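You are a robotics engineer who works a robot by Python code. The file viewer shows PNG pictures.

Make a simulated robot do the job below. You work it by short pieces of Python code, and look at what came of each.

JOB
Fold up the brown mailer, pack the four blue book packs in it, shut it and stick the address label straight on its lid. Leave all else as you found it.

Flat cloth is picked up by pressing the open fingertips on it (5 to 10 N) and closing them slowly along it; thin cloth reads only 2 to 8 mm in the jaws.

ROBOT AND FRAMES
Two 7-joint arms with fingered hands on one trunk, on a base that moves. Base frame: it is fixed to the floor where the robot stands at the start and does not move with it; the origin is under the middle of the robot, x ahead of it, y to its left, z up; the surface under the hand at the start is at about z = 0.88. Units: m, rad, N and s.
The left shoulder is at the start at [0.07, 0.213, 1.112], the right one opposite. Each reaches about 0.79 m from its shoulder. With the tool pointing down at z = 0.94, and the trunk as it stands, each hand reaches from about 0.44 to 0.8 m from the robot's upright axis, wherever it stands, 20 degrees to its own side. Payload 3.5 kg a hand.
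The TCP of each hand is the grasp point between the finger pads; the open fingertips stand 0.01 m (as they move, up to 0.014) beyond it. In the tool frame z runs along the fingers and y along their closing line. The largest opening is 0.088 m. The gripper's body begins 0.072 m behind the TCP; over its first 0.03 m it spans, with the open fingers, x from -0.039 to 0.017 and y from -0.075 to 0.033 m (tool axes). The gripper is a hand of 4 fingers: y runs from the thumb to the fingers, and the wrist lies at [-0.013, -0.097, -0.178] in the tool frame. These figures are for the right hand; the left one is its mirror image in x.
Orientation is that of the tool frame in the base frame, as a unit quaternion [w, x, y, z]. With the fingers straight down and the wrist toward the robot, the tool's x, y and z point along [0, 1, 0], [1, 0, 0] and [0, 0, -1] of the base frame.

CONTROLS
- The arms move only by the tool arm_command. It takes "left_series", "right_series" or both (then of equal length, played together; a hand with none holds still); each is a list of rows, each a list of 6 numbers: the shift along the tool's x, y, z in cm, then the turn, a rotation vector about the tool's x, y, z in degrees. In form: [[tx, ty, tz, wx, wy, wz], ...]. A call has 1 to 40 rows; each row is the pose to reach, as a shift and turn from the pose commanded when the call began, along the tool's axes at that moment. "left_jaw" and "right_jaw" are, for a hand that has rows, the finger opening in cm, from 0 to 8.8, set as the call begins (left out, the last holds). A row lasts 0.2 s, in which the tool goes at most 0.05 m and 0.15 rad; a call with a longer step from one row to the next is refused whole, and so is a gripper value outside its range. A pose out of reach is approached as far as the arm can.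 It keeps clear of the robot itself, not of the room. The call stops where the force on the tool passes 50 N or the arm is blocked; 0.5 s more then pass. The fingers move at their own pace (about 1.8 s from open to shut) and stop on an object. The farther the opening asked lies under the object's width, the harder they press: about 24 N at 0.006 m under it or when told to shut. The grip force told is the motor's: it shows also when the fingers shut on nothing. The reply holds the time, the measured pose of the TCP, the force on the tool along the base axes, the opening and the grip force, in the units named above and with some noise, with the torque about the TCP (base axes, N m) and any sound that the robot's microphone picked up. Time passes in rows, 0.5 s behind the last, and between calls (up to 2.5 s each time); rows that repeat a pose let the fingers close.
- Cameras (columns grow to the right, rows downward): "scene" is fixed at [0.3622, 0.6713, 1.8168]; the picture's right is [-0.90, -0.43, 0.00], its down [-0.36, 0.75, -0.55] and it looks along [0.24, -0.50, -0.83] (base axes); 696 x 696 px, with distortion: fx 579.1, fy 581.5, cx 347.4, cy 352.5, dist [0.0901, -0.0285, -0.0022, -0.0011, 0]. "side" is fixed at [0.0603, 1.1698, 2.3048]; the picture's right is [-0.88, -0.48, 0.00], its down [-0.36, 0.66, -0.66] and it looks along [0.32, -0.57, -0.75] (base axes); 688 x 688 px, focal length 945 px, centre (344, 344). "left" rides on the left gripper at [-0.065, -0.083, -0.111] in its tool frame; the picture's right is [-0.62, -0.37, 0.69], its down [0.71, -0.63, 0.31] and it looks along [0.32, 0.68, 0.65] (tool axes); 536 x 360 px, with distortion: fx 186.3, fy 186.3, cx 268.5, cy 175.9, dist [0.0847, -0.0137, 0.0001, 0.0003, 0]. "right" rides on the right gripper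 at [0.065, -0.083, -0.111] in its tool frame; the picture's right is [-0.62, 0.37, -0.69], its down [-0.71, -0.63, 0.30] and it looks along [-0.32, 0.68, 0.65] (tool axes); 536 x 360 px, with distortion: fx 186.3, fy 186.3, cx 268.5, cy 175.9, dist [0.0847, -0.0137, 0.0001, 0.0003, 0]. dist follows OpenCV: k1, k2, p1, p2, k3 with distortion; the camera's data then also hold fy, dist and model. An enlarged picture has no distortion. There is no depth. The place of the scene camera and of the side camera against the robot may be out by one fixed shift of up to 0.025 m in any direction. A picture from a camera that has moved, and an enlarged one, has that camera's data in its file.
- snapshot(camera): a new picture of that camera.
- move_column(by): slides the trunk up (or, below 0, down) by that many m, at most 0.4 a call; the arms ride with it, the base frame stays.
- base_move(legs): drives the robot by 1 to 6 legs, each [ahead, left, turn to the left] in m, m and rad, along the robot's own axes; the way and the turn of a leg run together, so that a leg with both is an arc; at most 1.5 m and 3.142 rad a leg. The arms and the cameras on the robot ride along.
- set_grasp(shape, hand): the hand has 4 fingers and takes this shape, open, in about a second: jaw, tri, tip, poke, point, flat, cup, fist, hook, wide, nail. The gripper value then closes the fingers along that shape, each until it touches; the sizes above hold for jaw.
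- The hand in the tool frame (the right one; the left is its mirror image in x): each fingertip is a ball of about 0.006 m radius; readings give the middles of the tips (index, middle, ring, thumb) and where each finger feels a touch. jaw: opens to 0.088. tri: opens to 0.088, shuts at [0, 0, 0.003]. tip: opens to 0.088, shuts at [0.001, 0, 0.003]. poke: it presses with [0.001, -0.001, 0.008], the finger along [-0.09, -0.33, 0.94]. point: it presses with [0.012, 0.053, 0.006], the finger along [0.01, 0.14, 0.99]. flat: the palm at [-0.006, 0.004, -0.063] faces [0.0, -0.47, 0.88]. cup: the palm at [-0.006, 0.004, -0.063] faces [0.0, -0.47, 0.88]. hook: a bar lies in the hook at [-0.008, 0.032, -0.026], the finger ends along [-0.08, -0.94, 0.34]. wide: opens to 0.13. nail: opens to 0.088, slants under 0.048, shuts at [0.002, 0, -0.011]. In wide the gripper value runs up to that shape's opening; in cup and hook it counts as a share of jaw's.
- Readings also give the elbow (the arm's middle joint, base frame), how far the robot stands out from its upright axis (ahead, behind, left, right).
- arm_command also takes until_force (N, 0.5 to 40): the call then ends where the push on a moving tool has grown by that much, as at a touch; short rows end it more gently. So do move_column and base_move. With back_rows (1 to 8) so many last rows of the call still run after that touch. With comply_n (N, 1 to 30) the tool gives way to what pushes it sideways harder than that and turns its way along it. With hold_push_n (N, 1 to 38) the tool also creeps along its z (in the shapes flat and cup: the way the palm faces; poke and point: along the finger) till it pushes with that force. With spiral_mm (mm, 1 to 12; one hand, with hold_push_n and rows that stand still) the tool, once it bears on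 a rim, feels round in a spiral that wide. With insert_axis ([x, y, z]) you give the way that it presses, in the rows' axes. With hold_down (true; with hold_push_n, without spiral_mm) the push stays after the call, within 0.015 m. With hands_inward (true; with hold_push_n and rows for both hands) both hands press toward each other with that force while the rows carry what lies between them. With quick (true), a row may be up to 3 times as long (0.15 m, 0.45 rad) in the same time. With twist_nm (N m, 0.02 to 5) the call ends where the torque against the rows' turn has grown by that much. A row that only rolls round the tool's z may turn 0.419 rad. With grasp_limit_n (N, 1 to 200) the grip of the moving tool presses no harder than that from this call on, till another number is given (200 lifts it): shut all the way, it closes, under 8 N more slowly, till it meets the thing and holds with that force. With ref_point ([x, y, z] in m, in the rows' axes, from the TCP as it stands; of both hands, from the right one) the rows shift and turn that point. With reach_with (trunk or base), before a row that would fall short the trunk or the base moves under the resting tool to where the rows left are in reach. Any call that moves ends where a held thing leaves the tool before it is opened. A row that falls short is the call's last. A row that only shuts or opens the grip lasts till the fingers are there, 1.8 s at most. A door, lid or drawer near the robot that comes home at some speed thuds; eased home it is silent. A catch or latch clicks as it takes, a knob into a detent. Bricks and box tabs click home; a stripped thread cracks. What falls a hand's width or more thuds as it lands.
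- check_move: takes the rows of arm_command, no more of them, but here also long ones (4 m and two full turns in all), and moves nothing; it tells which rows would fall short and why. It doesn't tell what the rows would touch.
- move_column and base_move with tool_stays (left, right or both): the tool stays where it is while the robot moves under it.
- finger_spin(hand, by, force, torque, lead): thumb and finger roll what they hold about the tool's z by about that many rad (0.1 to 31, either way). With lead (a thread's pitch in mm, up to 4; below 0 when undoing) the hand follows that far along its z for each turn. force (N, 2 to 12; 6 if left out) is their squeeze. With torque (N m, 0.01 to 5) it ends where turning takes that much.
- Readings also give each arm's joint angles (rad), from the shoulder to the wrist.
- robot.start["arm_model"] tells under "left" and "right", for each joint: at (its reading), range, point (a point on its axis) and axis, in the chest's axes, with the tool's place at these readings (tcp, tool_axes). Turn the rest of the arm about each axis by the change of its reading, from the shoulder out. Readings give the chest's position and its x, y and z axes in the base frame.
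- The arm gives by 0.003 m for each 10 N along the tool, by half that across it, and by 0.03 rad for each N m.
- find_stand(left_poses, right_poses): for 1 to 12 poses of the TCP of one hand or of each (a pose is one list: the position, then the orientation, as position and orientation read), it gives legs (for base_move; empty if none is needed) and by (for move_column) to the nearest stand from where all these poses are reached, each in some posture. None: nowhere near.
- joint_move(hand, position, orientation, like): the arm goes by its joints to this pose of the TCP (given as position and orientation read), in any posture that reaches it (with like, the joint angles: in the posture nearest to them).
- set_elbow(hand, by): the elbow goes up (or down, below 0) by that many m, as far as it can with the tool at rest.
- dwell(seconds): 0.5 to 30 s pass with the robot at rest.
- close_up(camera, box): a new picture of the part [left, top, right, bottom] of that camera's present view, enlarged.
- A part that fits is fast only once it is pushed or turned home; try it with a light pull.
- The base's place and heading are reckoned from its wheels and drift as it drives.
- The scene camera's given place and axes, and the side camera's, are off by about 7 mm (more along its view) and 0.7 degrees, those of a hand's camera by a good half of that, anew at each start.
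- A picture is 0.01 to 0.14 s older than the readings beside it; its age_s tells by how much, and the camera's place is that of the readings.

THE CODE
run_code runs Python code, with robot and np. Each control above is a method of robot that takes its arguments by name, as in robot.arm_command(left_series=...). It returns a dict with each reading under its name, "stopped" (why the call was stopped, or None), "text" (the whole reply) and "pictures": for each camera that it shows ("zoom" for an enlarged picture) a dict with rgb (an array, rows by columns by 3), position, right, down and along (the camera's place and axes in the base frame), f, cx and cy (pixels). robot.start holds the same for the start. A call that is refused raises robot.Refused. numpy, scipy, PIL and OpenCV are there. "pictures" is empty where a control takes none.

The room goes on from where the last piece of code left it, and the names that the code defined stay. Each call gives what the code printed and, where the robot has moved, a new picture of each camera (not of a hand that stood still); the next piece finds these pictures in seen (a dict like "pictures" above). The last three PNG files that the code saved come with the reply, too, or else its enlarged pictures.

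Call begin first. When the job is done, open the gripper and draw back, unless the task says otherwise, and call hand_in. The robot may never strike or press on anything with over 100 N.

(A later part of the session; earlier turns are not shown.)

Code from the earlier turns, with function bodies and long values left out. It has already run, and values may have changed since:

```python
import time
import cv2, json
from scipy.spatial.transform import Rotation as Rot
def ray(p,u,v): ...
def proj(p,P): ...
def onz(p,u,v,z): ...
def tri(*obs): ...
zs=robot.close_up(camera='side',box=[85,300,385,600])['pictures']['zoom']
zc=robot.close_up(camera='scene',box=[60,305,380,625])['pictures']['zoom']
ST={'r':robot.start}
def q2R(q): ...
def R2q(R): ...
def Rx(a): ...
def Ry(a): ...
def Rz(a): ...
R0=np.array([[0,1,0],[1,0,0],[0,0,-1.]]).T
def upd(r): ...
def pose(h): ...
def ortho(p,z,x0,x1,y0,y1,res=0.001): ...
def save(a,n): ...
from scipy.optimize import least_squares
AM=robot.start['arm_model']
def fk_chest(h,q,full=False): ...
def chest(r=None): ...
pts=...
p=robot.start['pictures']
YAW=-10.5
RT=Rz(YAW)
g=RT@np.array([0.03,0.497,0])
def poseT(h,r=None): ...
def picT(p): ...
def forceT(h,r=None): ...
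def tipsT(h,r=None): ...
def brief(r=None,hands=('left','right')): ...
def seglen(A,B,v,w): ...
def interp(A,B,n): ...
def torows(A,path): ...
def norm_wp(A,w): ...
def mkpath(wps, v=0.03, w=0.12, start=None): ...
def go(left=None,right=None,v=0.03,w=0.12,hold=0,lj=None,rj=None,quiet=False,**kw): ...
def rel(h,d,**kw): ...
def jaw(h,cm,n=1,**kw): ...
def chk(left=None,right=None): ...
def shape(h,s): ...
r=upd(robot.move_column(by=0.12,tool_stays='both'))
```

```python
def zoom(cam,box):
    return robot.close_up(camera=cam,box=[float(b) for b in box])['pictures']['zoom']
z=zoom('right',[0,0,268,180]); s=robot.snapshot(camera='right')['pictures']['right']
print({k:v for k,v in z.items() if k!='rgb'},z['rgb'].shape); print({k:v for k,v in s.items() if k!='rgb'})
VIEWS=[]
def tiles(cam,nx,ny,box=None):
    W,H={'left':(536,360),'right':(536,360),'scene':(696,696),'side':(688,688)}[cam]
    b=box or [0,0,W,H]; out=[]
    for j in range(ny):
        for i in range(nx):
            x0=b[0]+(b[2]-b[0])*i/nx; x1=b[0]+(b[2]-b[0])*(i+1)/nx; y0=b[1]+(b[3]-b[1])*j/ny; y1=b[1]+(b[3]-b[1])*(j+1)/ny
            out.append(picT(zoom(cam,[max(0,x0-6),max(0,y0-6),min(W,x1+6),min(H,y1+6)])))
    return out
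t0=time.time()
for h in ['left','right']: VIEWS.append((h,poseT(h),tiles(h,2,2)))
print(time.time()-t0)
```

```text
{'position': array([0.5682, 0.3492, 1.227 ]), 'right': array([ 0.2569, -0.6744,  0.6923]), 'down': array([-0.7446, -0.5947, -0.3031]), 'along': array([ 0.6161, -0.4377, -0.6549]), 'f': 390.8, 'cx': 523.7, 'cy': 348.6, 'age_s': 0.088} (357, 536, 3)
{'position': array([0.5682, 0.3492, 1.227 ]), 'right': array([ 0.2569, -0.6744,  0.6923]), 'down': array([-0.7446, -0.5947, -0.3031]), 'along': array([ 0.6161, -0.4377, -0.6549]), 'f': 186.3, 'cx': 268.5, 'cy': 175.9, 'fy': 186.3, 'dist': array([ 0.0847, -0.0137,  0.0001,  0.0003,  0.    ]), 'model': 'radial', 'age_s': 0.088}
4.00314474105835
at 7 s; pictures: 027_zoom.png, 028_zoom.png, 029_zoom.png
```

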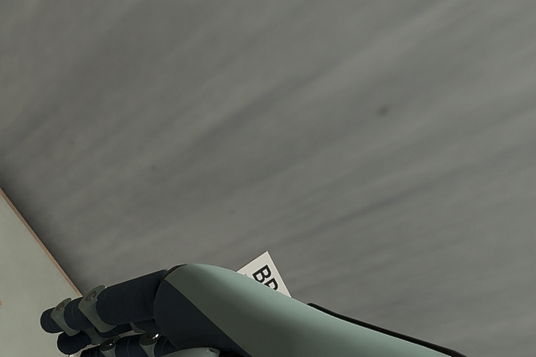

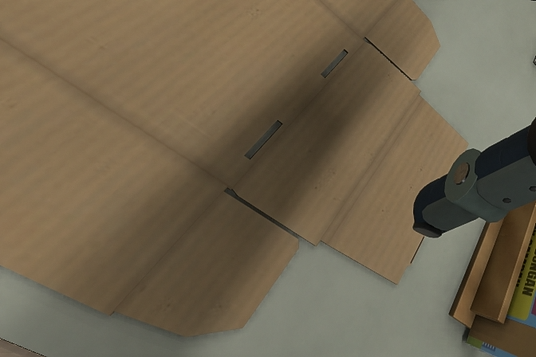

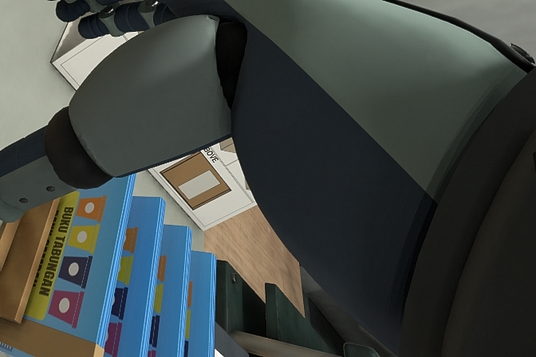

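```python
def MIR(R):
    # mirror a right-hand orientation to the left hand (bench y mirrored, tool x mirrored)
    return np.diag([1,-1,1.])@R@np.diag([-1,1,1.])
def mp(P,yc=0.497): return np.array([P[0],2*yc-P[1],P[2]])
cal=[(np.array([0.50,0.33,1.06]),Ry(15)@R0),(np.array([0.62,0.33,1.05]),Rz(35)@Ry(-5)@R0),(np.array([0.53,0.36,1.12]),Rz(-10)@Ry(20)@Rx(-15)@R0)]
for P,R in cal:
    r=go(left=[(mp(P),MIR(R))],right=[(P,R)],hold=2)
    for h in ['left','right']: VIEWS.append((h,poseT(h),tiles(h,2,2)))
def orthoM(ts,z,x0,x1,y0,y1,res):
    xs=np.arange(x1,x0,-res); ys=np.arange(y1,y0,-res); Y,X=np.meshgrid(ys,xs)
    Pw=np.stack([X.ravel(),Y.ravel(),np.full(X.size,z)],1); out=np.zeros(X.shape+(3,),np.uint8)
    for p in ts:
        uv=proj(p,Pw).reshape(X.shape+(2,)).astype(np.float32); H,W=p['rgb'].shape[:2]
        fr=((Pw-p['position'])@p['along']).reshape(X.shape)>0.01
        m=(uv[...,0]>1)&(uv[...,0]<W-2)&(uv[...,1]>1)&(uv[...,1]<H-2)&fr
        im=cv2.remap(np.ascontiguousarray(p['rgb']),uv[...,0],uv[...,1],cv2.INTER_LINEAR); out[m]=im[m]
    return out
ims=[orthoM(v[2],0.885,0.4,1.0,0.2,0.8,0.0016) for v in VIEWS]
save(np.vstack([np.hstack(ims[0::2]),np.hstack(ims[1::2])]),'o.png')
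```

```text
L [0.4986 0.6639 1.0612] z [-0.26 -0.   -0.97] y [ 0.97  0.   -0.26] F [-1.  -0.1  0. ] w 0.0876 0.0 jaw q [ 2.47  0.47  0.65  2.02  0.79 -0.15 -0.18] {'left_mean force': [-0.19, -0.17, -0.12]}
R [0.4999 0.3274 1.0616] z [-0.26  0.   -0.97] y [ 0.97  0.   -0.26] F [ 0.2  1.1 -0.3] w 0.0878 0.1 jaw q [ 2.5   0.41  0.61  2.04  0.73 -0.16 -0.11] {'right_mean force': [-0.12, -0.28, -0.17]}
  > left joints allow a turn about the tool's z of: [4.189, -1.571]
  > right joints allow a turn about the tool's z of: [1.571, -4.189]
L [0.6202 0.6638 1.049 ] z [ 0.07 -0.05 -1.  ] y [ 0.81 -0.57  0.09] F [ 0.  -0.2 -1.1] w 0.0876 0.0 jaw q [ 2.24  0.59  0.57  1.67  0.25 -0.15 -1.01] {'left_mean force': [-0.03, -0.12, -0.02]}
R [0.6203 0.3326 1.05  ] z [ 0.07  0.05 -1.  ] y [0.82 0.57 0.09] F [-0.2 -0.7  0.3] w 0.0878 0.0 jaw q [ 2.26  0.55  0.55  1.7   0.23 -0.12 -0.95] {'right_mean force': [0.32, 0.14, -0.02]}
  > left joints allow a turn about the tool's z of: [1.745, -2.094]
  > right joints allow a turn about the tool's z of: [2.094, -1.745]
L [0.5327 0.6322 1.1217] z [-0.37  0.2  -0.91] y [ 0.93  0.16 -0.34] F [ 0.1  0.1 -0.6] w 0.0876 0.0 jaw q [ 2.47  0.08  0.69  1.62  1.03 -0.54 -0.22] {'left_mean force': [0.05, 0.08, -0.09]}
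R [0.5301 0.3588 1.1178] z [-0.37 -0.2  -0.91] y [ 0.93 -0.16 -0.34] F [ 0.2 -0.7 -0.1] w 0.0878 0.1 jaw q [ 2.49  0.05  0.66  1.64  0.98 -0.56 -0.16] {'right_mean force': [0.04, -0.15, -0.01]}
  > left joints allow a turn about the tool's z of: [2.443, -0.524]
  > right joints allow a turn about the tool's z of: [0.524, -1.92]
at 15 s; pictures: scene, right, left, side, o.png
```

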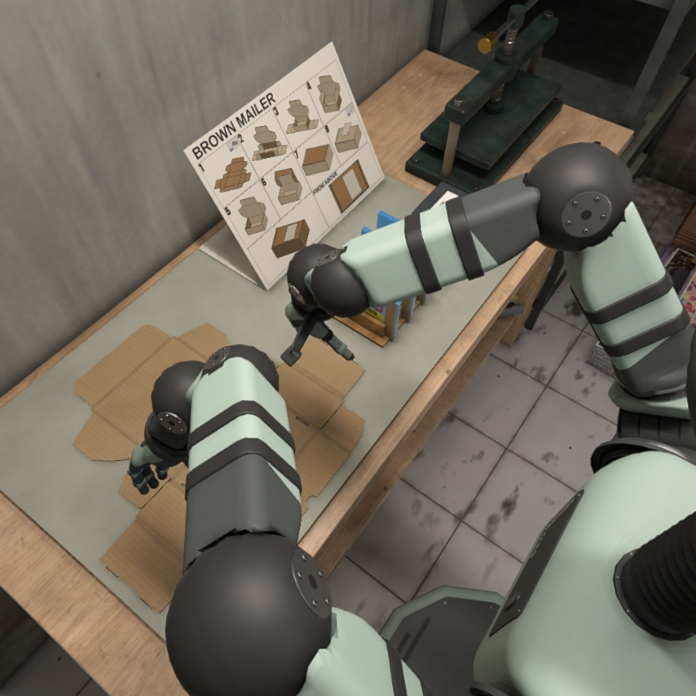

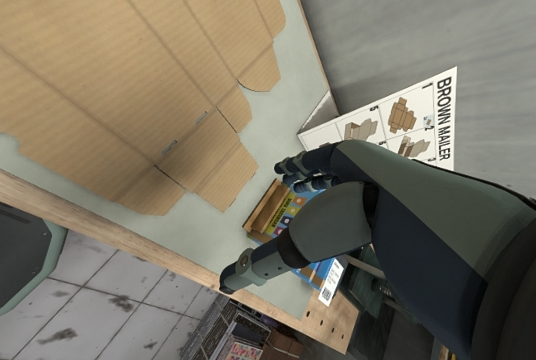

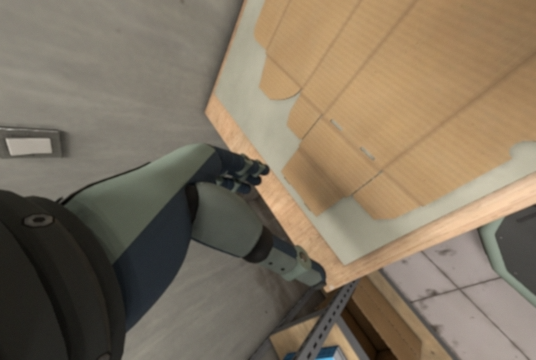

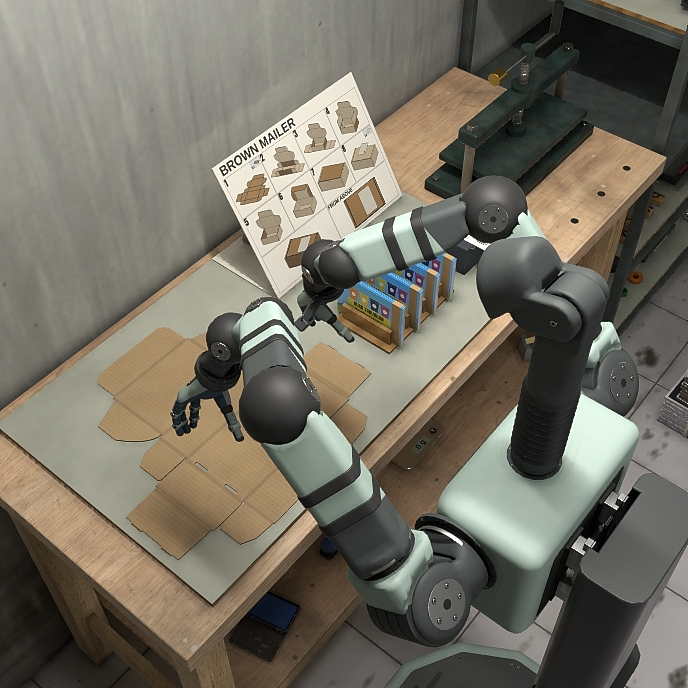

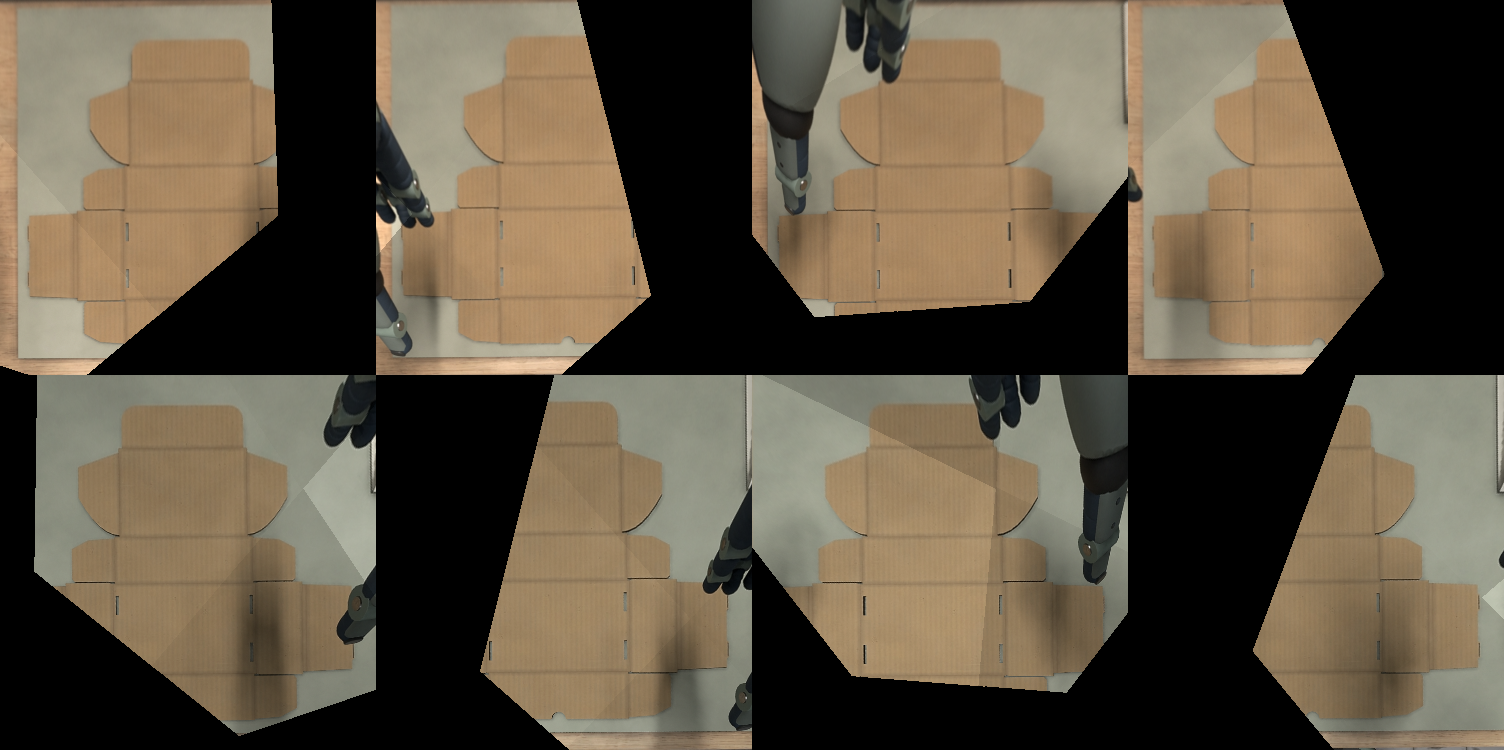

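```python
r=go(left=[([0.55,0.76,1.08],R0)],right=[([0.60,0.45,0.93],R0)],rj=0,hold=6)
r=go(right=[([0.60,0.45,0.87],R0)],v=0.002,until_force=2.5)
print(r['text']); print(tipsT('right'))
```

```text
L [0.5478 0.7628 1.0787] z [-0.01 -0.   -1.  ] y [ 1.    0.   -0.01] F [ 0.5  0.5 -0.4] w 0.0876 0.0 jaw q [ 2.57  0.74  0.49  2.    0.7   0.07 -0.49] {'left_mean force': [-0.06, -0.04, 0.08]}
R [0.598  0.4473 0.9318] z [ 0.   -0.01 -1.  ] y [ 1. -0.  0.] F [-0.3 -0.5  0.5] w 0.0 23.6 jaw q [ 2.   -0.03  0.63  1.59  0.65  0.23  0.04] {'right_mean force': [-0.05, 0.21, 0.06]}
  > left joints allow a turn about the tool's z of: [4.014, -4.363]
  > right joints allow a turn about the tool's z of: [1.047, -2.094]
R [0.6003 0.4519 0.9032] z [-0.   -0.01 -1.  ] y [ 1.  0. -0.] F [-0.4  0.7 -0.9] w 0.0 24.3 jaw q [ 1.92 -0.06  0.61  1.53  0.63  0.26  0.04] 
STOPPED stopped in row 16 (right hand): the force on the tool changed by as much as was asked; the commanded pose now lies on the row's line, as far along as the tool got
  > right joints allow a turn about the tool's z of: [0.873, -2.094]
  > stopped in row 16 (right hand): the force on the tool changed by as much as was asked; the commanded pose now lies on the row's line, as far along as the tool got
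t: 22.7
left_position: [0.6779, 0.6502, 1.0785]
left_orientation: [-0.002, 0.767, 0.641, -0.003]
left_wrist_force: [-0.8, 0.2, 0.0]
left_wrist_torque: [0.01, -0.03, 0.01]
left_grip_width: 0.0876
left_grip_force: 0.0
left_shape: jaw
left_fingertips: [[-0.005, 0.0485, 0.0019], [0.0099, 0.0505, 0.0032], [0.0232, 0.05, 0.0001], [-0.0002, -0.05, 0.0013]]
left_joint angles: [2.566, 0.744, 0.487, 2.002, 0.702, 0.07, -0.492]
left_elbow: [0.3964, 0.837, 1.4043]
right_position: [0.6726, 0.3349, 0.9032]
right_orientation: [0.001, 0.768, 0.64, -0.003]
right_wrist_force: [-0.3, 0.8, -0.9]
right_wrist_torque: [-0.01, -0.05, 0.03]
right_grip_width: 0.0
right_grip_force: 24.3
right_shape: jaw
right_fingertips: [[0.0052, 0.0001, 0.0029], [-0.0117, 0.0004, 0.0017], [-0.023, 0.0029, 0.0], [-0.002, 0.0045, -0.0015]]
right_joint angles: [1.923, -0.056, 0.607, 1.532, 0.627, 0.264, 0.04]
right_elbow: [0.4327, 0.2379, 1.3101]
right joints allow a turn about the tool's z of: [0.873, -2.094]
trunk travel left (down, up): [-0.794, 0.046]
robot x, y, heading: [0.1149, 0.4743, -0.172]
stands out: [0.609, 0.265, 0.482, 0.272]
chest position: [0.1203, 0.4767, 1.2302]
chest axes: [[0.9846, -0.1747, -0.0036], [0.1747, 0.9846, -0.0012], [0.0037, 0.0006, 1.0]]
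stopped in row 16 (right hand): the force on the tool changed by as much as was asked; the commanded pose now lies on the row's line, as far along as the tool got
[[0.6004 0.457  0.9003]
 [0.6007 0.4402 0.9016]
 [0.6033 0.4289 0.9033]
 [0.6048 0.4499 0.9047]]
at 23 s; pictures: scene, right, left, side
```

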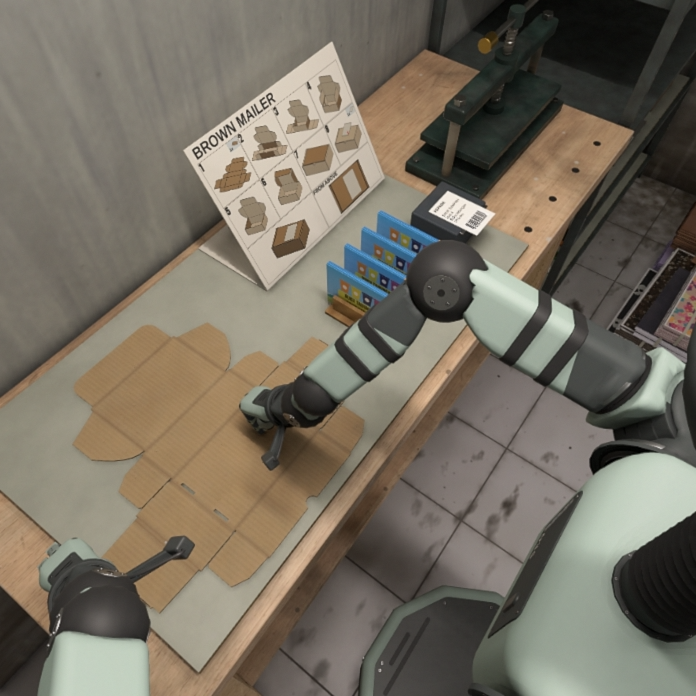

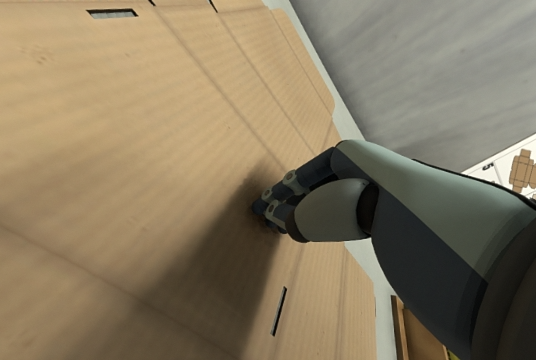

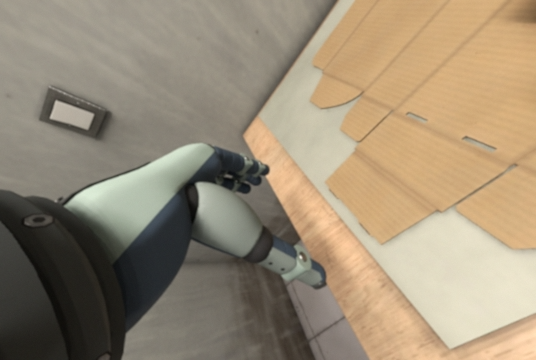

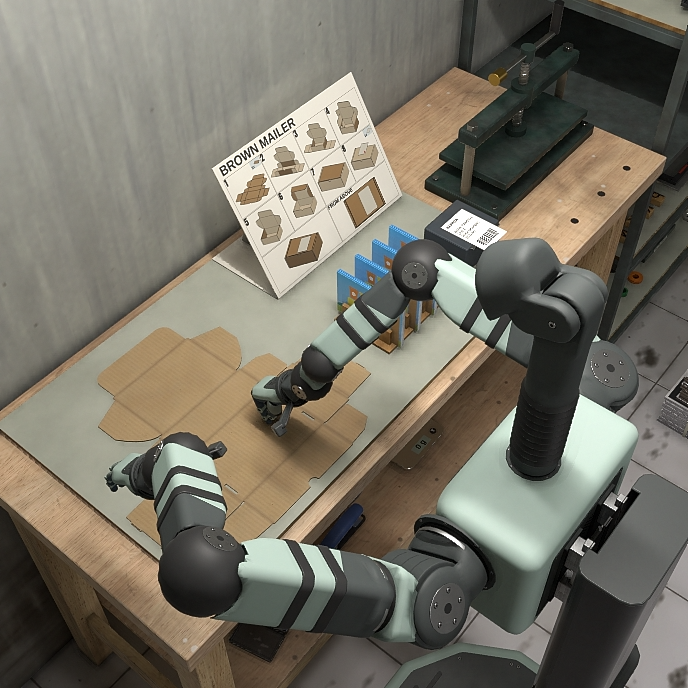

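```python
def mF(h,r=None):
    r=r or ST['r']; return RT.T@np.array(r[h+'_mean force'])
for i in range(5):
    r=upd(robot.arm_command(right_series=[[0,0,0.06,0,0,0]]*4))
    print(poseT('right')[0],mF('right'),tipsT('right')[0],[k for k in r if 'touch' in k and r[k]], r.get('right_touch'))
    if mF('right')[2]>4: break
print(r['text'][-600:])
VIEWS.append(('right',poseT('right'),tiles('right',2,2)))
VIEWS.append(('left',poseT('left'),tiles('left',2,2)))
r=rel('right',[0,0,0.03])
```

```text
[0.5998 0.4517 0.9031] [ 0.6541 -0.3466  1.47  ] [0.5999 0.4569 0.9002] [] None
[0.6001 0.451  0.904 ] [0.7749 0.1538 1.58  ] [0.6002 0.4562 0.9011] [] None
[0.6002 0.4509 0.9038] [0.1524 1.208  3.44  ] [0.6005 0.4559 0.9018] [] None
[0.6003 0.4508 0.9037] [0.4612 1.4076 5.44  ] [0.6006 0.4558 0.9017] [] None
.0
right_grip_force: 23.6
right_shape: jaw
right_fingertips: [[0.005, 0.0003, 0.002], [-0.0117, 0.0004, 0.0017], [-0.023, 0.0029, 0.0], [-0.002, 0.0045, -0.0015]]
right_joint angles: [1.922, -0.054, 0.604, 1.531, 0.621, 0.267, 0.038]
right_elbow: [0.4327, 0.2379, 1.3101]
right joints allow a turn about the tool's z of: [0.873, -2.094]
trunk travel left (down, up): [-0.794, 0.046]
robot x, y, heading: [0.1149, 0.4743, -0.172]
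stands out: [0.609, 0.265, 0.482, 0.272]
chest position: [0.1185, 0.4766, 1.2309]
chest axes: [[0.9846, -0.1747, -0.0026], [0.1747, 0.9846, -0.0015], [0.0028, 0.001, 1.0]]
R [0.5989 0.4511 0.9321] z [ 0.   -0.01 -1.  ] y [ 1. -0.  0.] F [-0.6 -0.   0.8] w 0.0 23.7 jaw q [ 2.   -0.04  0.63  1.58  0.65  0.23  0.05] 
  > right joints allow a turn about the tool's z of: [1.047, -2.094]
at 27 s; pictures: scene, right, side, 070_zoom.png, 071_zoom.png, 072_zoom.png
```

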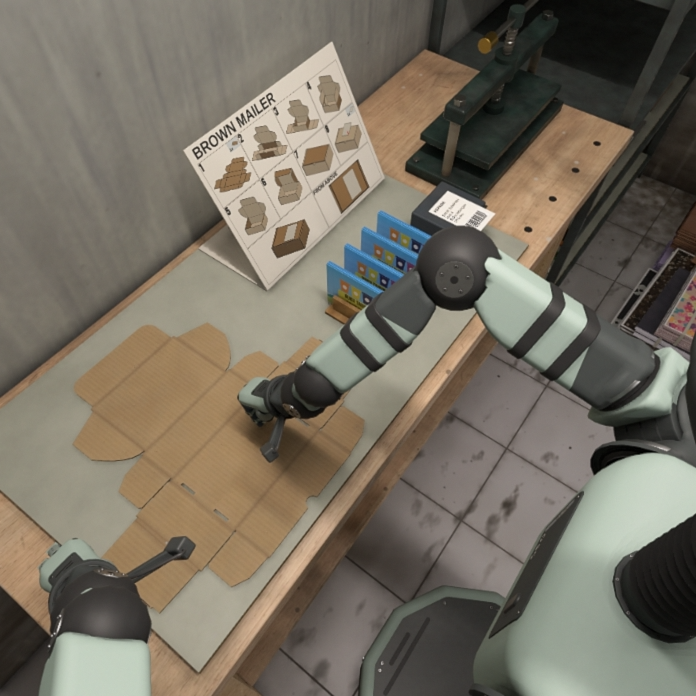

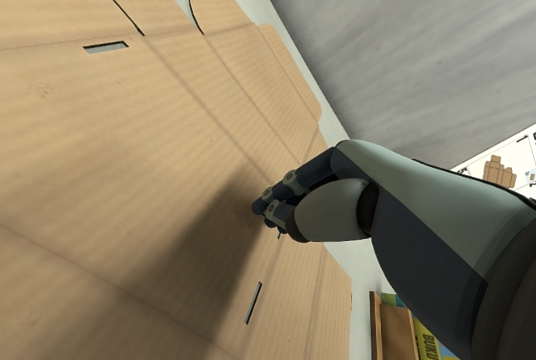

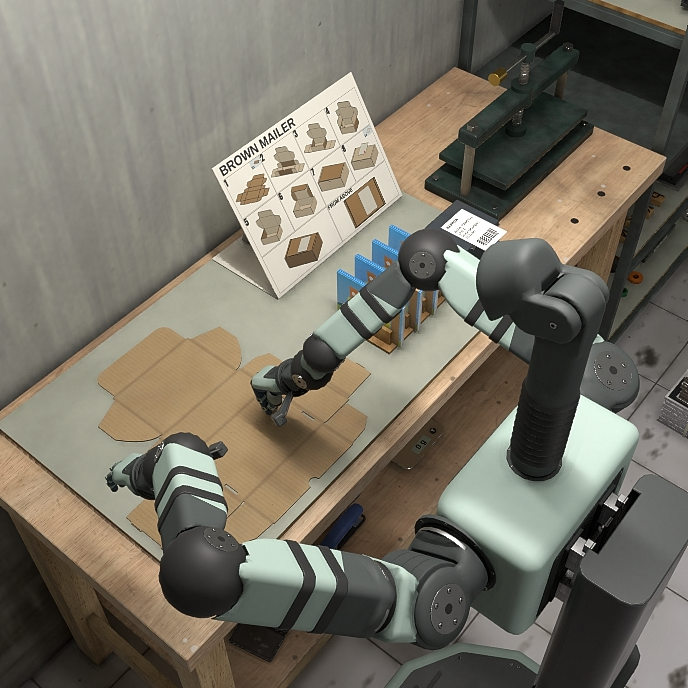

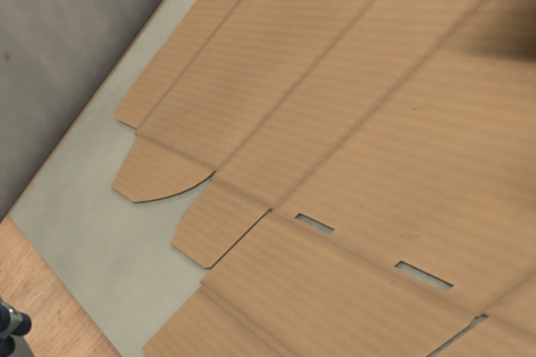

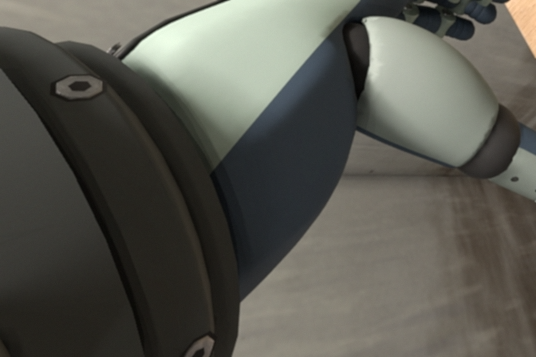

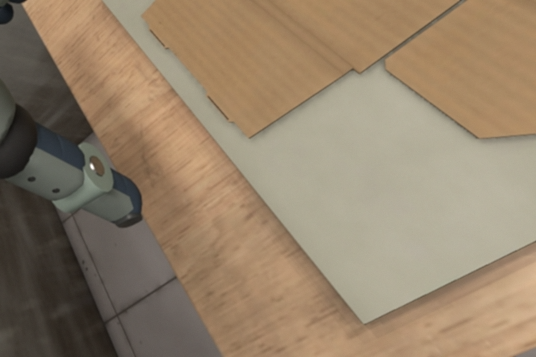

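```python
ZB=0.895
res=0.0005; X0,X1,Y0,Y1=0.40,1.0,0.18,0.82
allv=[('side',None,[picT(zs)]),('scene',None,[picT(zc)])]+VIEWS
def brown(im):
    f=im.astype(np.float32)+1; s=f.sum(2)
    c=(f[...,0]-f[...,2])/s
    return np.clip((c-0.07)/0.08,0,1)*(s>150)
orth=[orthoM(v[2],ZB,X0,X1,Y0,Y1,res) for v in allv]
def o2w(u,v): return np.array([X1-v*res,Y1-u*res,ZB])
def w2o(P): return np.array([(Y1-P[1])/res,(X1-P[0])/res])
feat={k:onz(picT(zs),*a,ZB) for k,(a,b) in pts.items() if k not in('baseFR','baseBR','baseBL','baseFL')}
for k,a in {'s1':(267,382),'s2':(336,433),'s3':(444,220),'s4':(512,265),'notch':(522,412),'tuckL':(30,190),'tuckR':(185,63),'dustL2':(68,321),'dustR2':(348,88)}.items(): feat[k]=onz(picT(zs),*a,ZB)
B=[brown(o) for o in orth]
obs=[]
for vi in range(len(allv)):
    for k,P in feat.items():
        u,v=w2o(P).round().astype(int); hw=36; sw=50
        T=B[0][v-hw:v+hw+1,u-hw:u+hw+1]
        if vi==0: obs.append((vi,k,o2w(u,v),1.0)); continue
        if min(u,v)<hw+sw: 
            sw=min(u,v)-hw
        S=B[vi][v-hw-sw:v+hw+sw+1,u-hw-sw:u+hw+sw+1]
        m=cv2.matchTemplate(S,T,cv2.TM_CCOEFF_NORMED); _,mx,_,(a,b)=cv2.minMaxLoc(m)
        uu,vv=u+a-sw,v+b-sw
        patch=orth[vi][vv-hw:vv+hw+1,uu-hw:uu+hw+1]
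        if mx>0.8 and (patch.sum(2)<5).mean()<0.001 and 0<a<m.shape[1]-1 and 0<b<m.shape[0]-1: obs.append((vi,k,o2w(uu,vv),mx))
for vi in range(len(allv)):
    d=np.array([o[2]-feat[o[1]] for o in obs if o[0]==vi])
    if len(d): print(vi,allv[vi][0],len(d),np.median(d,0)*1000,d.std(0)*1000)
save(np.hstack([orth[0],orth[3]])[::2,::2],'o.png')
```

```text
Traceback (most recent call last):
  File "code15", line 12, in <module>
    feat={k:onz(picT(zs),*a,ZB) for k,(a,b) in pts.items() if k not in('baseFR','baseBR','baseBL','baseFL')}
                                               ^^^^^^^^^
AttributeError: 'numpy.ndarray' object has no attribute 'items'. Did you mean: 'item'?
at 27 s; pictures: none, as the robot has not moved
```

```python
FP={'lidBL':(175,311),'lidBR':(349,160),'lidFL':(65,226),'lidFR':(236,88),'sideL_B':(94,499),'sideL_F':(214,596),'sideR_B':(541,97),'sideR_F':(656,168),
'rollL_B':(162,429),'rollL_F':(294,529),'rollR_B':(477,145),'rollR_F':(605,229),'earFL':(356,560),'earFL2':(311,524),'earBL':(170,414),'earBL2':(126,381),'earFR':(647,268),'earBR':(423,122),
'dustL':(30,290),'dustR':(309,61),'frontL':(433,513),'frontR':(613,330),'s1':(267,382),'s2':(336,433),'s3':(444,220),'s4':(512,265),'notch':(522,412),'tuckL':(30,190),'tuckR':(185,63),'dustL2':(68,321),'dustR2':(348,88)}
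feat={k:onz(picT(zs),*a,ZB) for k,a in FP.items()}
B=[brown(o) for o in orth]
obs=[]
for vi in range(len(allv)):
    for k,P in feat.items():
        u,v=w2o(P).round().astype(int); hw=36; sw=50
        T=B[0][v-hw:v+hw+1,u-hw:u+hw+1]
        if vi==0: obs.append((vi,k,o2w(u,v),1.0)); continue
        if min(u,v)<hw+sw: sw=min(u,v)-hw
        S=B[vi][v-hw-sw:v+hw+sw+1,u-hw-sw:u+hw+sw+1]
        m=cv2.matchTemplate(S,T,cv2.TM_CCOEFF_NORMED); _,mx,_,(a,b)=cv2.minMaxLoc(m)
        uu,vv=u+a-sw,v+b-sw
        patch=orth[vi][vv-hw:vv+hw+1,uu-hw:uu+hw+1]
        if mx>0.8 and (patch.sum(2)<5).mean()<0.001 and 0<a<m.shape[1]-1 and 0<b<m.shape[0]-1: obs.append((vi,k,o2w(uu,vv),mx))
for vi in range(len(allv)):
    d=np.array([o[2]-feat[o[1]] for o in obs if o[0]==vi])
    if len(d): print(vi,allv[vi][0],len(d),np.median(d,0)*1000,d.std(0)*1000)
save(np.hstack([orth[0],orth[3]])[::2,::2],'o.png')
```

```text
0 side 31 [-0.0067 -0.0333  0.    ] [0.1565 0.1419 0.    ]
1 scene 27 [8.8292 7.042  0.    ] [3.7309 4.8207 0.    ]
2 left 18 [-13.5269   1.5941   0.    ] [1.846  2.3913 0.    ]
3 right 20 [-5.7419 10.6538  0.    ] [2.2442 5.8333 0.    ]
4 left 16 [-11.3682   2.3584   0.    ] [1.8078 1.783  0.    ]
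5 right 15 [-5.0731  9.5588  0.    ] [3.9561 1.2439 0.    ]
6 left 19 [-14.0067   4.3955   0.    ] [2.5294 7.0908 0.    ]
7 right 20 [-7.4919 10.6669  0.    ] [2.1632 2.8153 0.    ]
8 left 16 [-12.0133   1.9548   0.    ] [1.2715 1.7241 0.    ]
9 right 14 [-3.8372 10.5928  0.    ] [1.2386 0.8611 0.    ]
10 right 4 [4.1841 7.1003 0.    ] [6.994  4.3629 0.    ]
11 left 14 [-12.5269   2.4548   0.    ] [1.5134 1.8336 0.    ]
at 27 s; pictures: o.png
```

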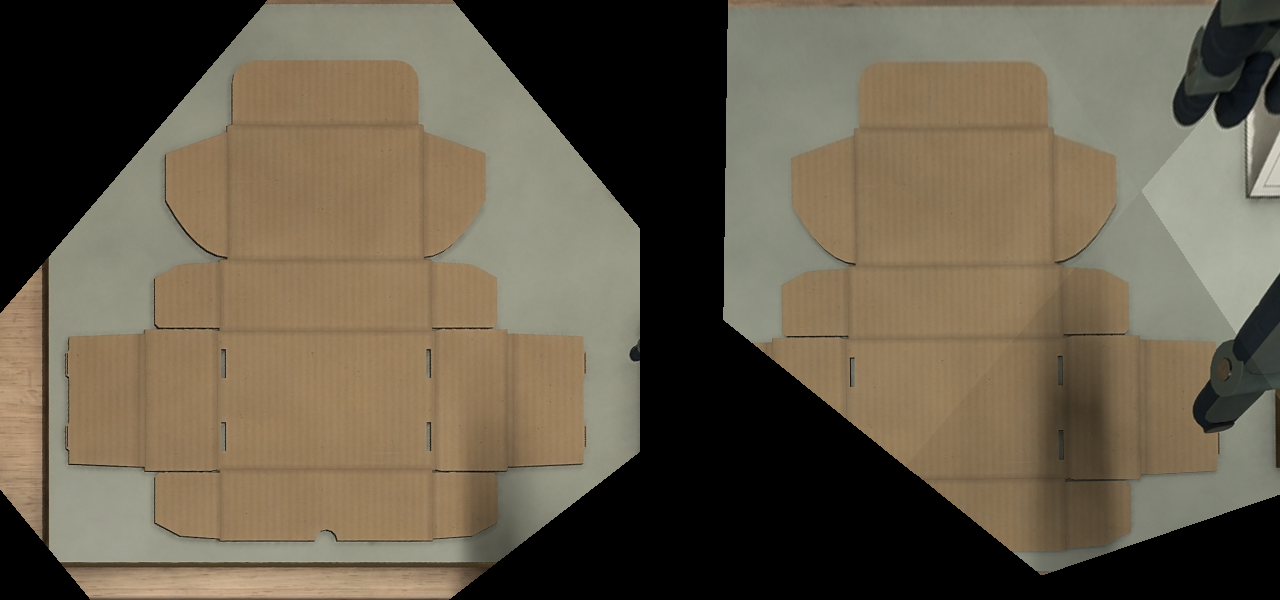

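```python
CAL={c:np.zeros(6) for c in ['side','scene','left','right']}
def fixp(p,c,x=None):
    x=CAL[c] if x is None else x
    q=dict(p); A=np.stack([p['right'],p['down'],p['along']],1)
    q['position']=p['position']+A@x[:3]; A2=A@Rot.from_rotvec(x[3:]).as_matrix()
    q['right'],q['down'],q['along']=A2.T
    return q
fk=list(feat); cams=['side','scene','left','right']
O=[]
for vi,k,Pw,mx in obs:
    p=allv[vi][2][0]; d=Pw-p['position']; A=np.stack([p['right'],p['down'],p['along']],1)
    O.append((vi,fk.index(k),A.T@d/np.linalg.norm(d)))
def resid(x):
    F=x[24:24+2*len(fk)].reshape(-1,2); out=[]; vo=x[24+2*len(fk):].reshape(-1,3)
    ps=[fixp(v[2][0],v[0],x[6*cams.index(v[0]):6*cams.index(v[0])+6]) for v in allv]
    for vi,fi,dc in O:
        p=ps[vi]; d=np.stack([p['right'],p['down'],p['along']],1)@dc
        o=p['position']+(vo[vi] if vi>1 else 0)
        X=o+d*(ZB-o[2])/d[2]
        s=0.0007*max(1,0.6/abs(d[2]))
        out+=list((X[:2]-F[fi])/s)
    pr=np.r_[[0.015]*3,[0.012]*3,[0.015]*3,[0.012]*3,[0.004]*3,[0.007]*3,[0.004]*3,[0.007]*3]
    return np.r_[out,x[:24]/pr,vo.ravel()/0.0005]
x0=np.r_[np.zeros(24),np.array([feat[k][:2] for k in fk]).ravel(),np.zeros(3*len(allv))]
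s=least_squares(resid,x0,loss='soft_l1',f_scale=1.0,x_scale=0.003)
for i,c in enumerate(cams): CAL[c]=s.x[6*i:6*i+6]; print(c,CAL[c][:3]*1000,np.degrees(CAL[c][3:]))
rr=resid(s.x)[:2*len(O)]; print(np.median(abs(rr)),np.percentile(abs(rr),90))
Fw={k:s.x[24+2*i:26+2*i] for i,k in enumerate(fk)}
def grid(o,x0,x1,y0,y1,res,st=0.05,col=(255,255,0)):
    o=o.copy()
    for x in np.arange(np.ceil(x0/st)*st,x1,st):
        v=int(round((x1-x)/res)); cv2.line(o,(0,v),(12,v),col,1); cv2.putText(o,'%.2f'%x,(14,v+4),0,0.4,col)
        for y in np.arange(np.ceil(y0/st)*st,y1,st):
            u=int(round((y1-y)/res)); cv2.drawMarker(o,(u,v),col,cv2.MARKER_CROSS,5)
    for y in np.arange(np.ceil(y0/st)*st,y1,st):
        u=int(round((y1-y)/res)); cv2.putText(o,'%.2f'%y,(u-14,12),0,0.4,col)
    return o
o=orthoM([fixp(picT(zs),'side')],ZB,0.38,0.96,0.2,0.8,0.0005)
save(grid(o,0.38,0.96,0.2,0.8,0.0005),'o.png')
```

```text
side [15.2901  7.0795  7.53  ] [-0.0269 -0.4429  0.0719]
scene [6.0079 3.8308 4.8727] [-0.1039  0.2637 -0.7276]
left [-2.0014 -0.6843  0.8949] [ 0.2354 -0.2912  0.249 ]
right [-2.1867  1.2914  5.5312] [-0.3503  0.2487  0.0437]
0.25368123716681557 0.8253348217684182
at 27 s; pictures: o.png
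```

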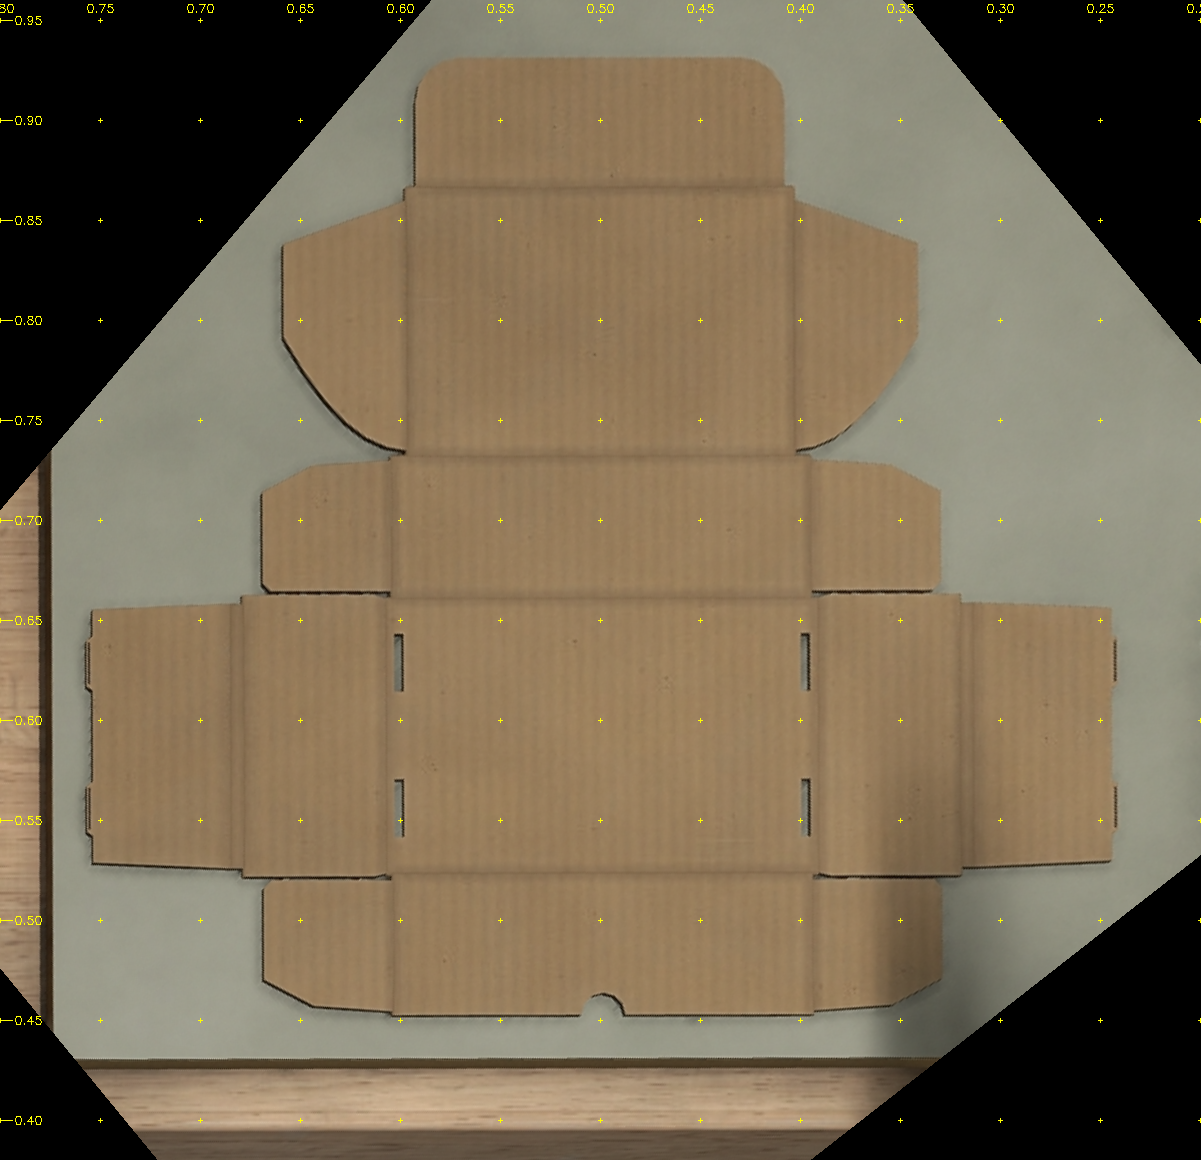

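```python
def snap(c): return fixp(picT(robot.snapshot(camera=c)['pictures'][c]),c)
SZ={'left':(536,360),'right':(536,360),'scene':(696,696),'side':(688,688)}
def look(c,P,rad):
    p=snap(c); P=np.array(P,float); uv=proj(p,P)[0]; d=(P-p['position'])@p['along']; s=rad*p['f']/d
    W,H=SZ[c]; sx=s*W/H
    b=[max(0,uv[0]-sx),max(0,uv[1]-s),min(W,uv[0]+sx),min(H,uv[1]+s)]
    return fixp(picT(zoom(c,b)),c)
def mark(p,Ps,col=(255,0,0),im=None,r=3):
    im=np.ascontiguousarray(p['rgb']).copy() if im is None else im
    for u,v in proj(p,Ps):
        if abs(u)<5000 and abs(v)<5000: cv2.circle(im,(int(round(u)),int(round(v))),r,col,1)
    return im
def hcat(ims):
    H=max(i.shape[0] for i in ims); return np.hstack([np.pad(i,((0,H-i.shape[0]),(0,0),(0,0))) for i in ims])
def vcat(ims):
    W=max(i.shape[1] for i in ims); return np.vstack([np.pad(i,((0,0),(0,W-i.shape[1]),(0,0))) for i in ims])
r=go(right=[([0.66,0.47,1.0],R0)],left=[([0.52,0.74,1.02],Rz(-35)@R0)])
shape('right','nail'); rows=[]
for w in [4.5,2.5,0.5]:
    jaw('right',w,n=5); print(ST['r']['right_fingertips'])
    P=poseT('right')[0]
    a=look('left',P+[0,0,0.03],0.07); b=look('side',P+[0,0,0.03],0.09)
    rows.append(vcat([mark(a,tipsT('right')),cv2.resize(mark(b,tipsT('right')),(536,536))]))
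save(hcat(rows),'o.png')
```

```text
L [0.5205 0.7376 1.0197] z [ 0.  0. -1.] y [ 0.82 -0.57  0.  ] F [-0.   0.2  0.6] w 0.0876 0.1 jaw q [ 2.46  0.9   0.39  2.    0.37 -0.08 -1.19] 
R [0.6593 0.4703 0.9993] z [ 0.  0. -1.] y [1. 0. 0.] F [ 0.3 -0.1  0.1] w 0.0 23.9 jaw q [ 2.05 -0.09  0.64  1.28  0.65 -0.05 -0.07] 
  > left joints allow a turn about the tool's z of: [3.142, -4.363]
  > right joints allow a turn about the tool's z of: [0.524, -1.571]
R [0.6603 0.4708 1.    ] z [ 0.  0. -1.] y [1. 0. 0.] F [-0.1  0.5 -0.1] w 0.079 0.1 nail q [ 2.05 -0.1   0.64  1.28  0.65 -0.06 -0.07] 
R [0.6603 0.4708 1.    ] z [ 0.  0. -1.] y [1. 0. 0.] F [ 0.4 -0.4 -0.3] w 0.0437 0.1 nail q [ 2.05 -0.1   0.64  1.28  0.65 -0.06 -0.07] {'right_mean force': [-0.08, 0.0, 0.04]}
  > right joints allow a turn about the tool's z of: [0.524, -1.571]
[[0.0006, 0.0282, -0.0116], [-0.0072, -0.0025, -0.0405], [-0.0218, -0.0053, -0.0476], [0.0012, -0.0281, -0.0112]]
R [0.6603 0.4708 1.    ] z [ 0.  0. -1.] y [1. 0. 0.] F [-0.1  0.3  0.5] w 0.0247 0.1 nail q [ 2.05 -0.1   0.64  1.28  0.65 -0.06 -0.07] {'right_mean force': [-0.07, 0.01, -0.05]}
  > right joints allow a turn about the tool's z of: [0.524, -1.571]
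[[0.0023, 0.0183, -0.0112], [-0.0072, -0.0031, -0.039], [-0.0216, -0.0064, -0.0458], [0.0027, -0.0186, -0.0116]]
R [0.6603 0.4708 1.    ] z [ 0.  0. -1.] y [1. 0. 0.] F [-0.4  1.1  0.5] w 0.0057 0.1 nail q [ 2.05 -0.1   0.64  1.28  0.65 -0.06 -0.07] {'right_mean force': [0.02, -0.16, 0.04]}
  > right joints allow a turn about the tool's z of: [0.524, -1.571]
[[0.0028, 0.0092, -0.0104], [-0.0072, -0.0031, -0.039], [-0.0216, -0.0064, -0.0458], [0.0014, -0.0097, -0.0109]]
at 36 s; pictures: scene, right, left, side, o.png
```

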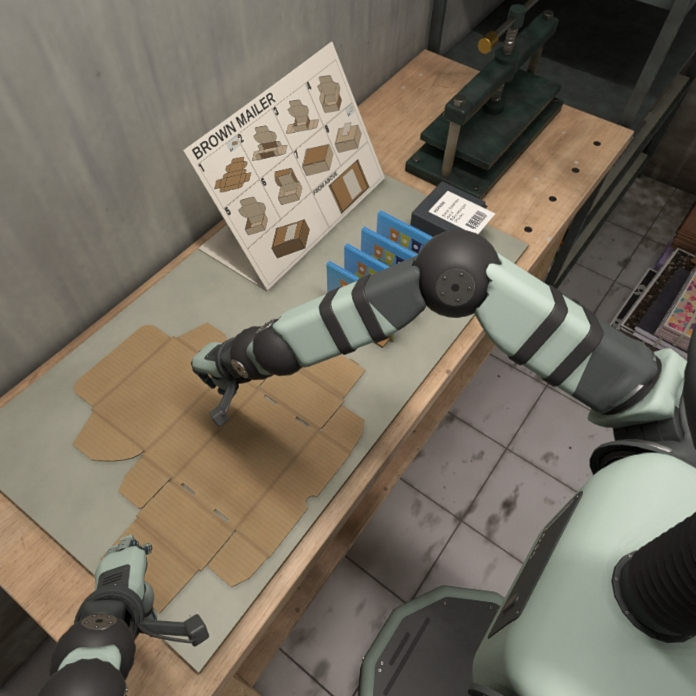

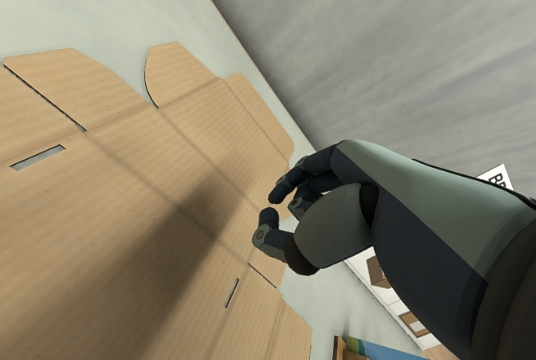

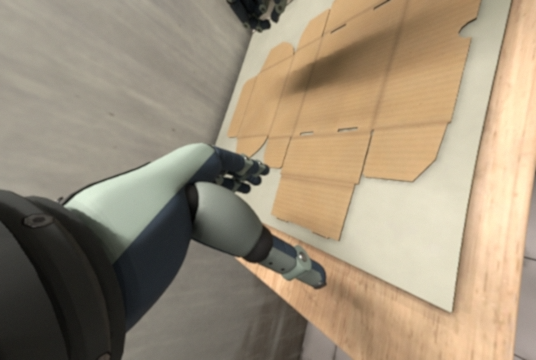

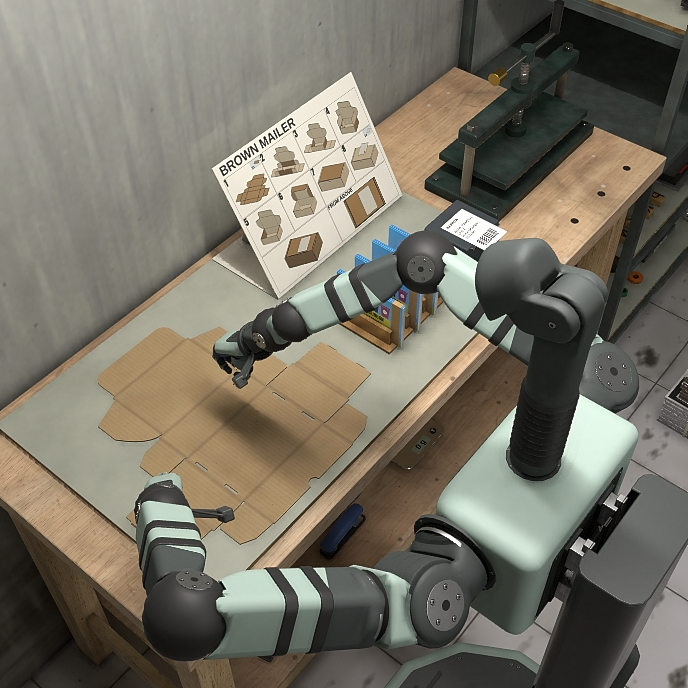

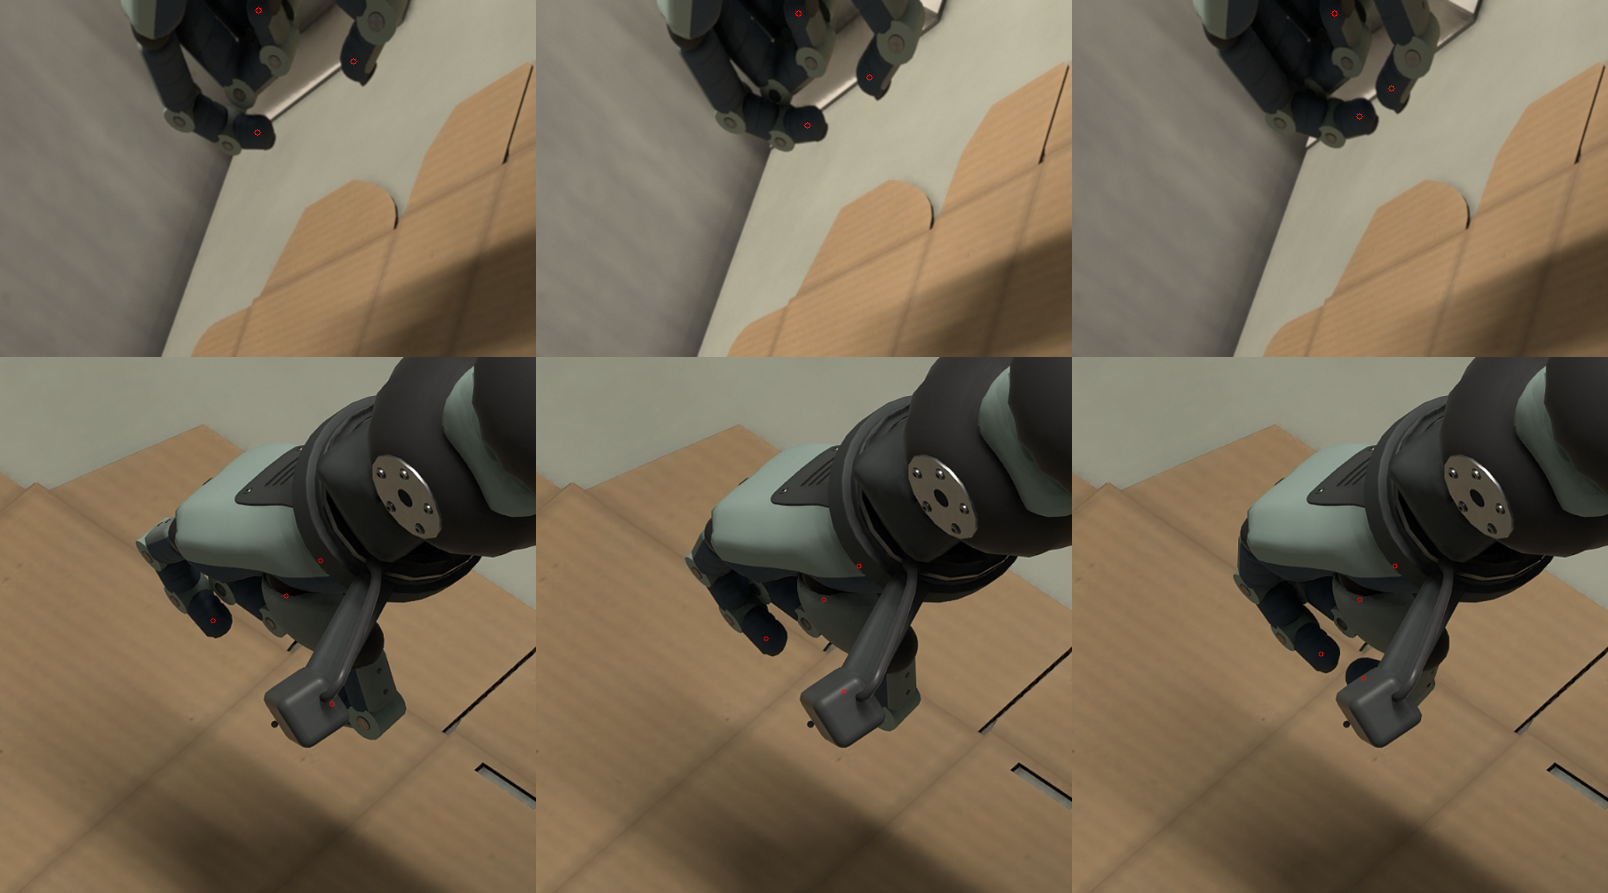

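```python
jaw('right',4.5,n=5)
T=tipsT('right')
a=look('left',T[0],0.025); b=look('left',T[3],0.025); c=look('right',T[0],0.03); d=look('right',T[3],0.03)
save(vcat([hcat([mark(a,T),mark(b,T)]),hcat([mark(c,T),mark(d,T)])]),'o.png')
```

```text
R [0.6603 0.4708 1.    ] z [ 0.  0. -1.] y [1. 0. 0.] F [-0.6 -0.6 -0.6] w 0.0449 0.0 nail q [ 2.05 -0.1   0.64  1.28  0.65 -0.06 -0.07] {'right_mean force': [0.01, 0.0, 0.0]}
  > right joints allow a turn about the tool's z of: [0.524, -1.571]
at 38 s; pictures: scene, right, side, o.png
```

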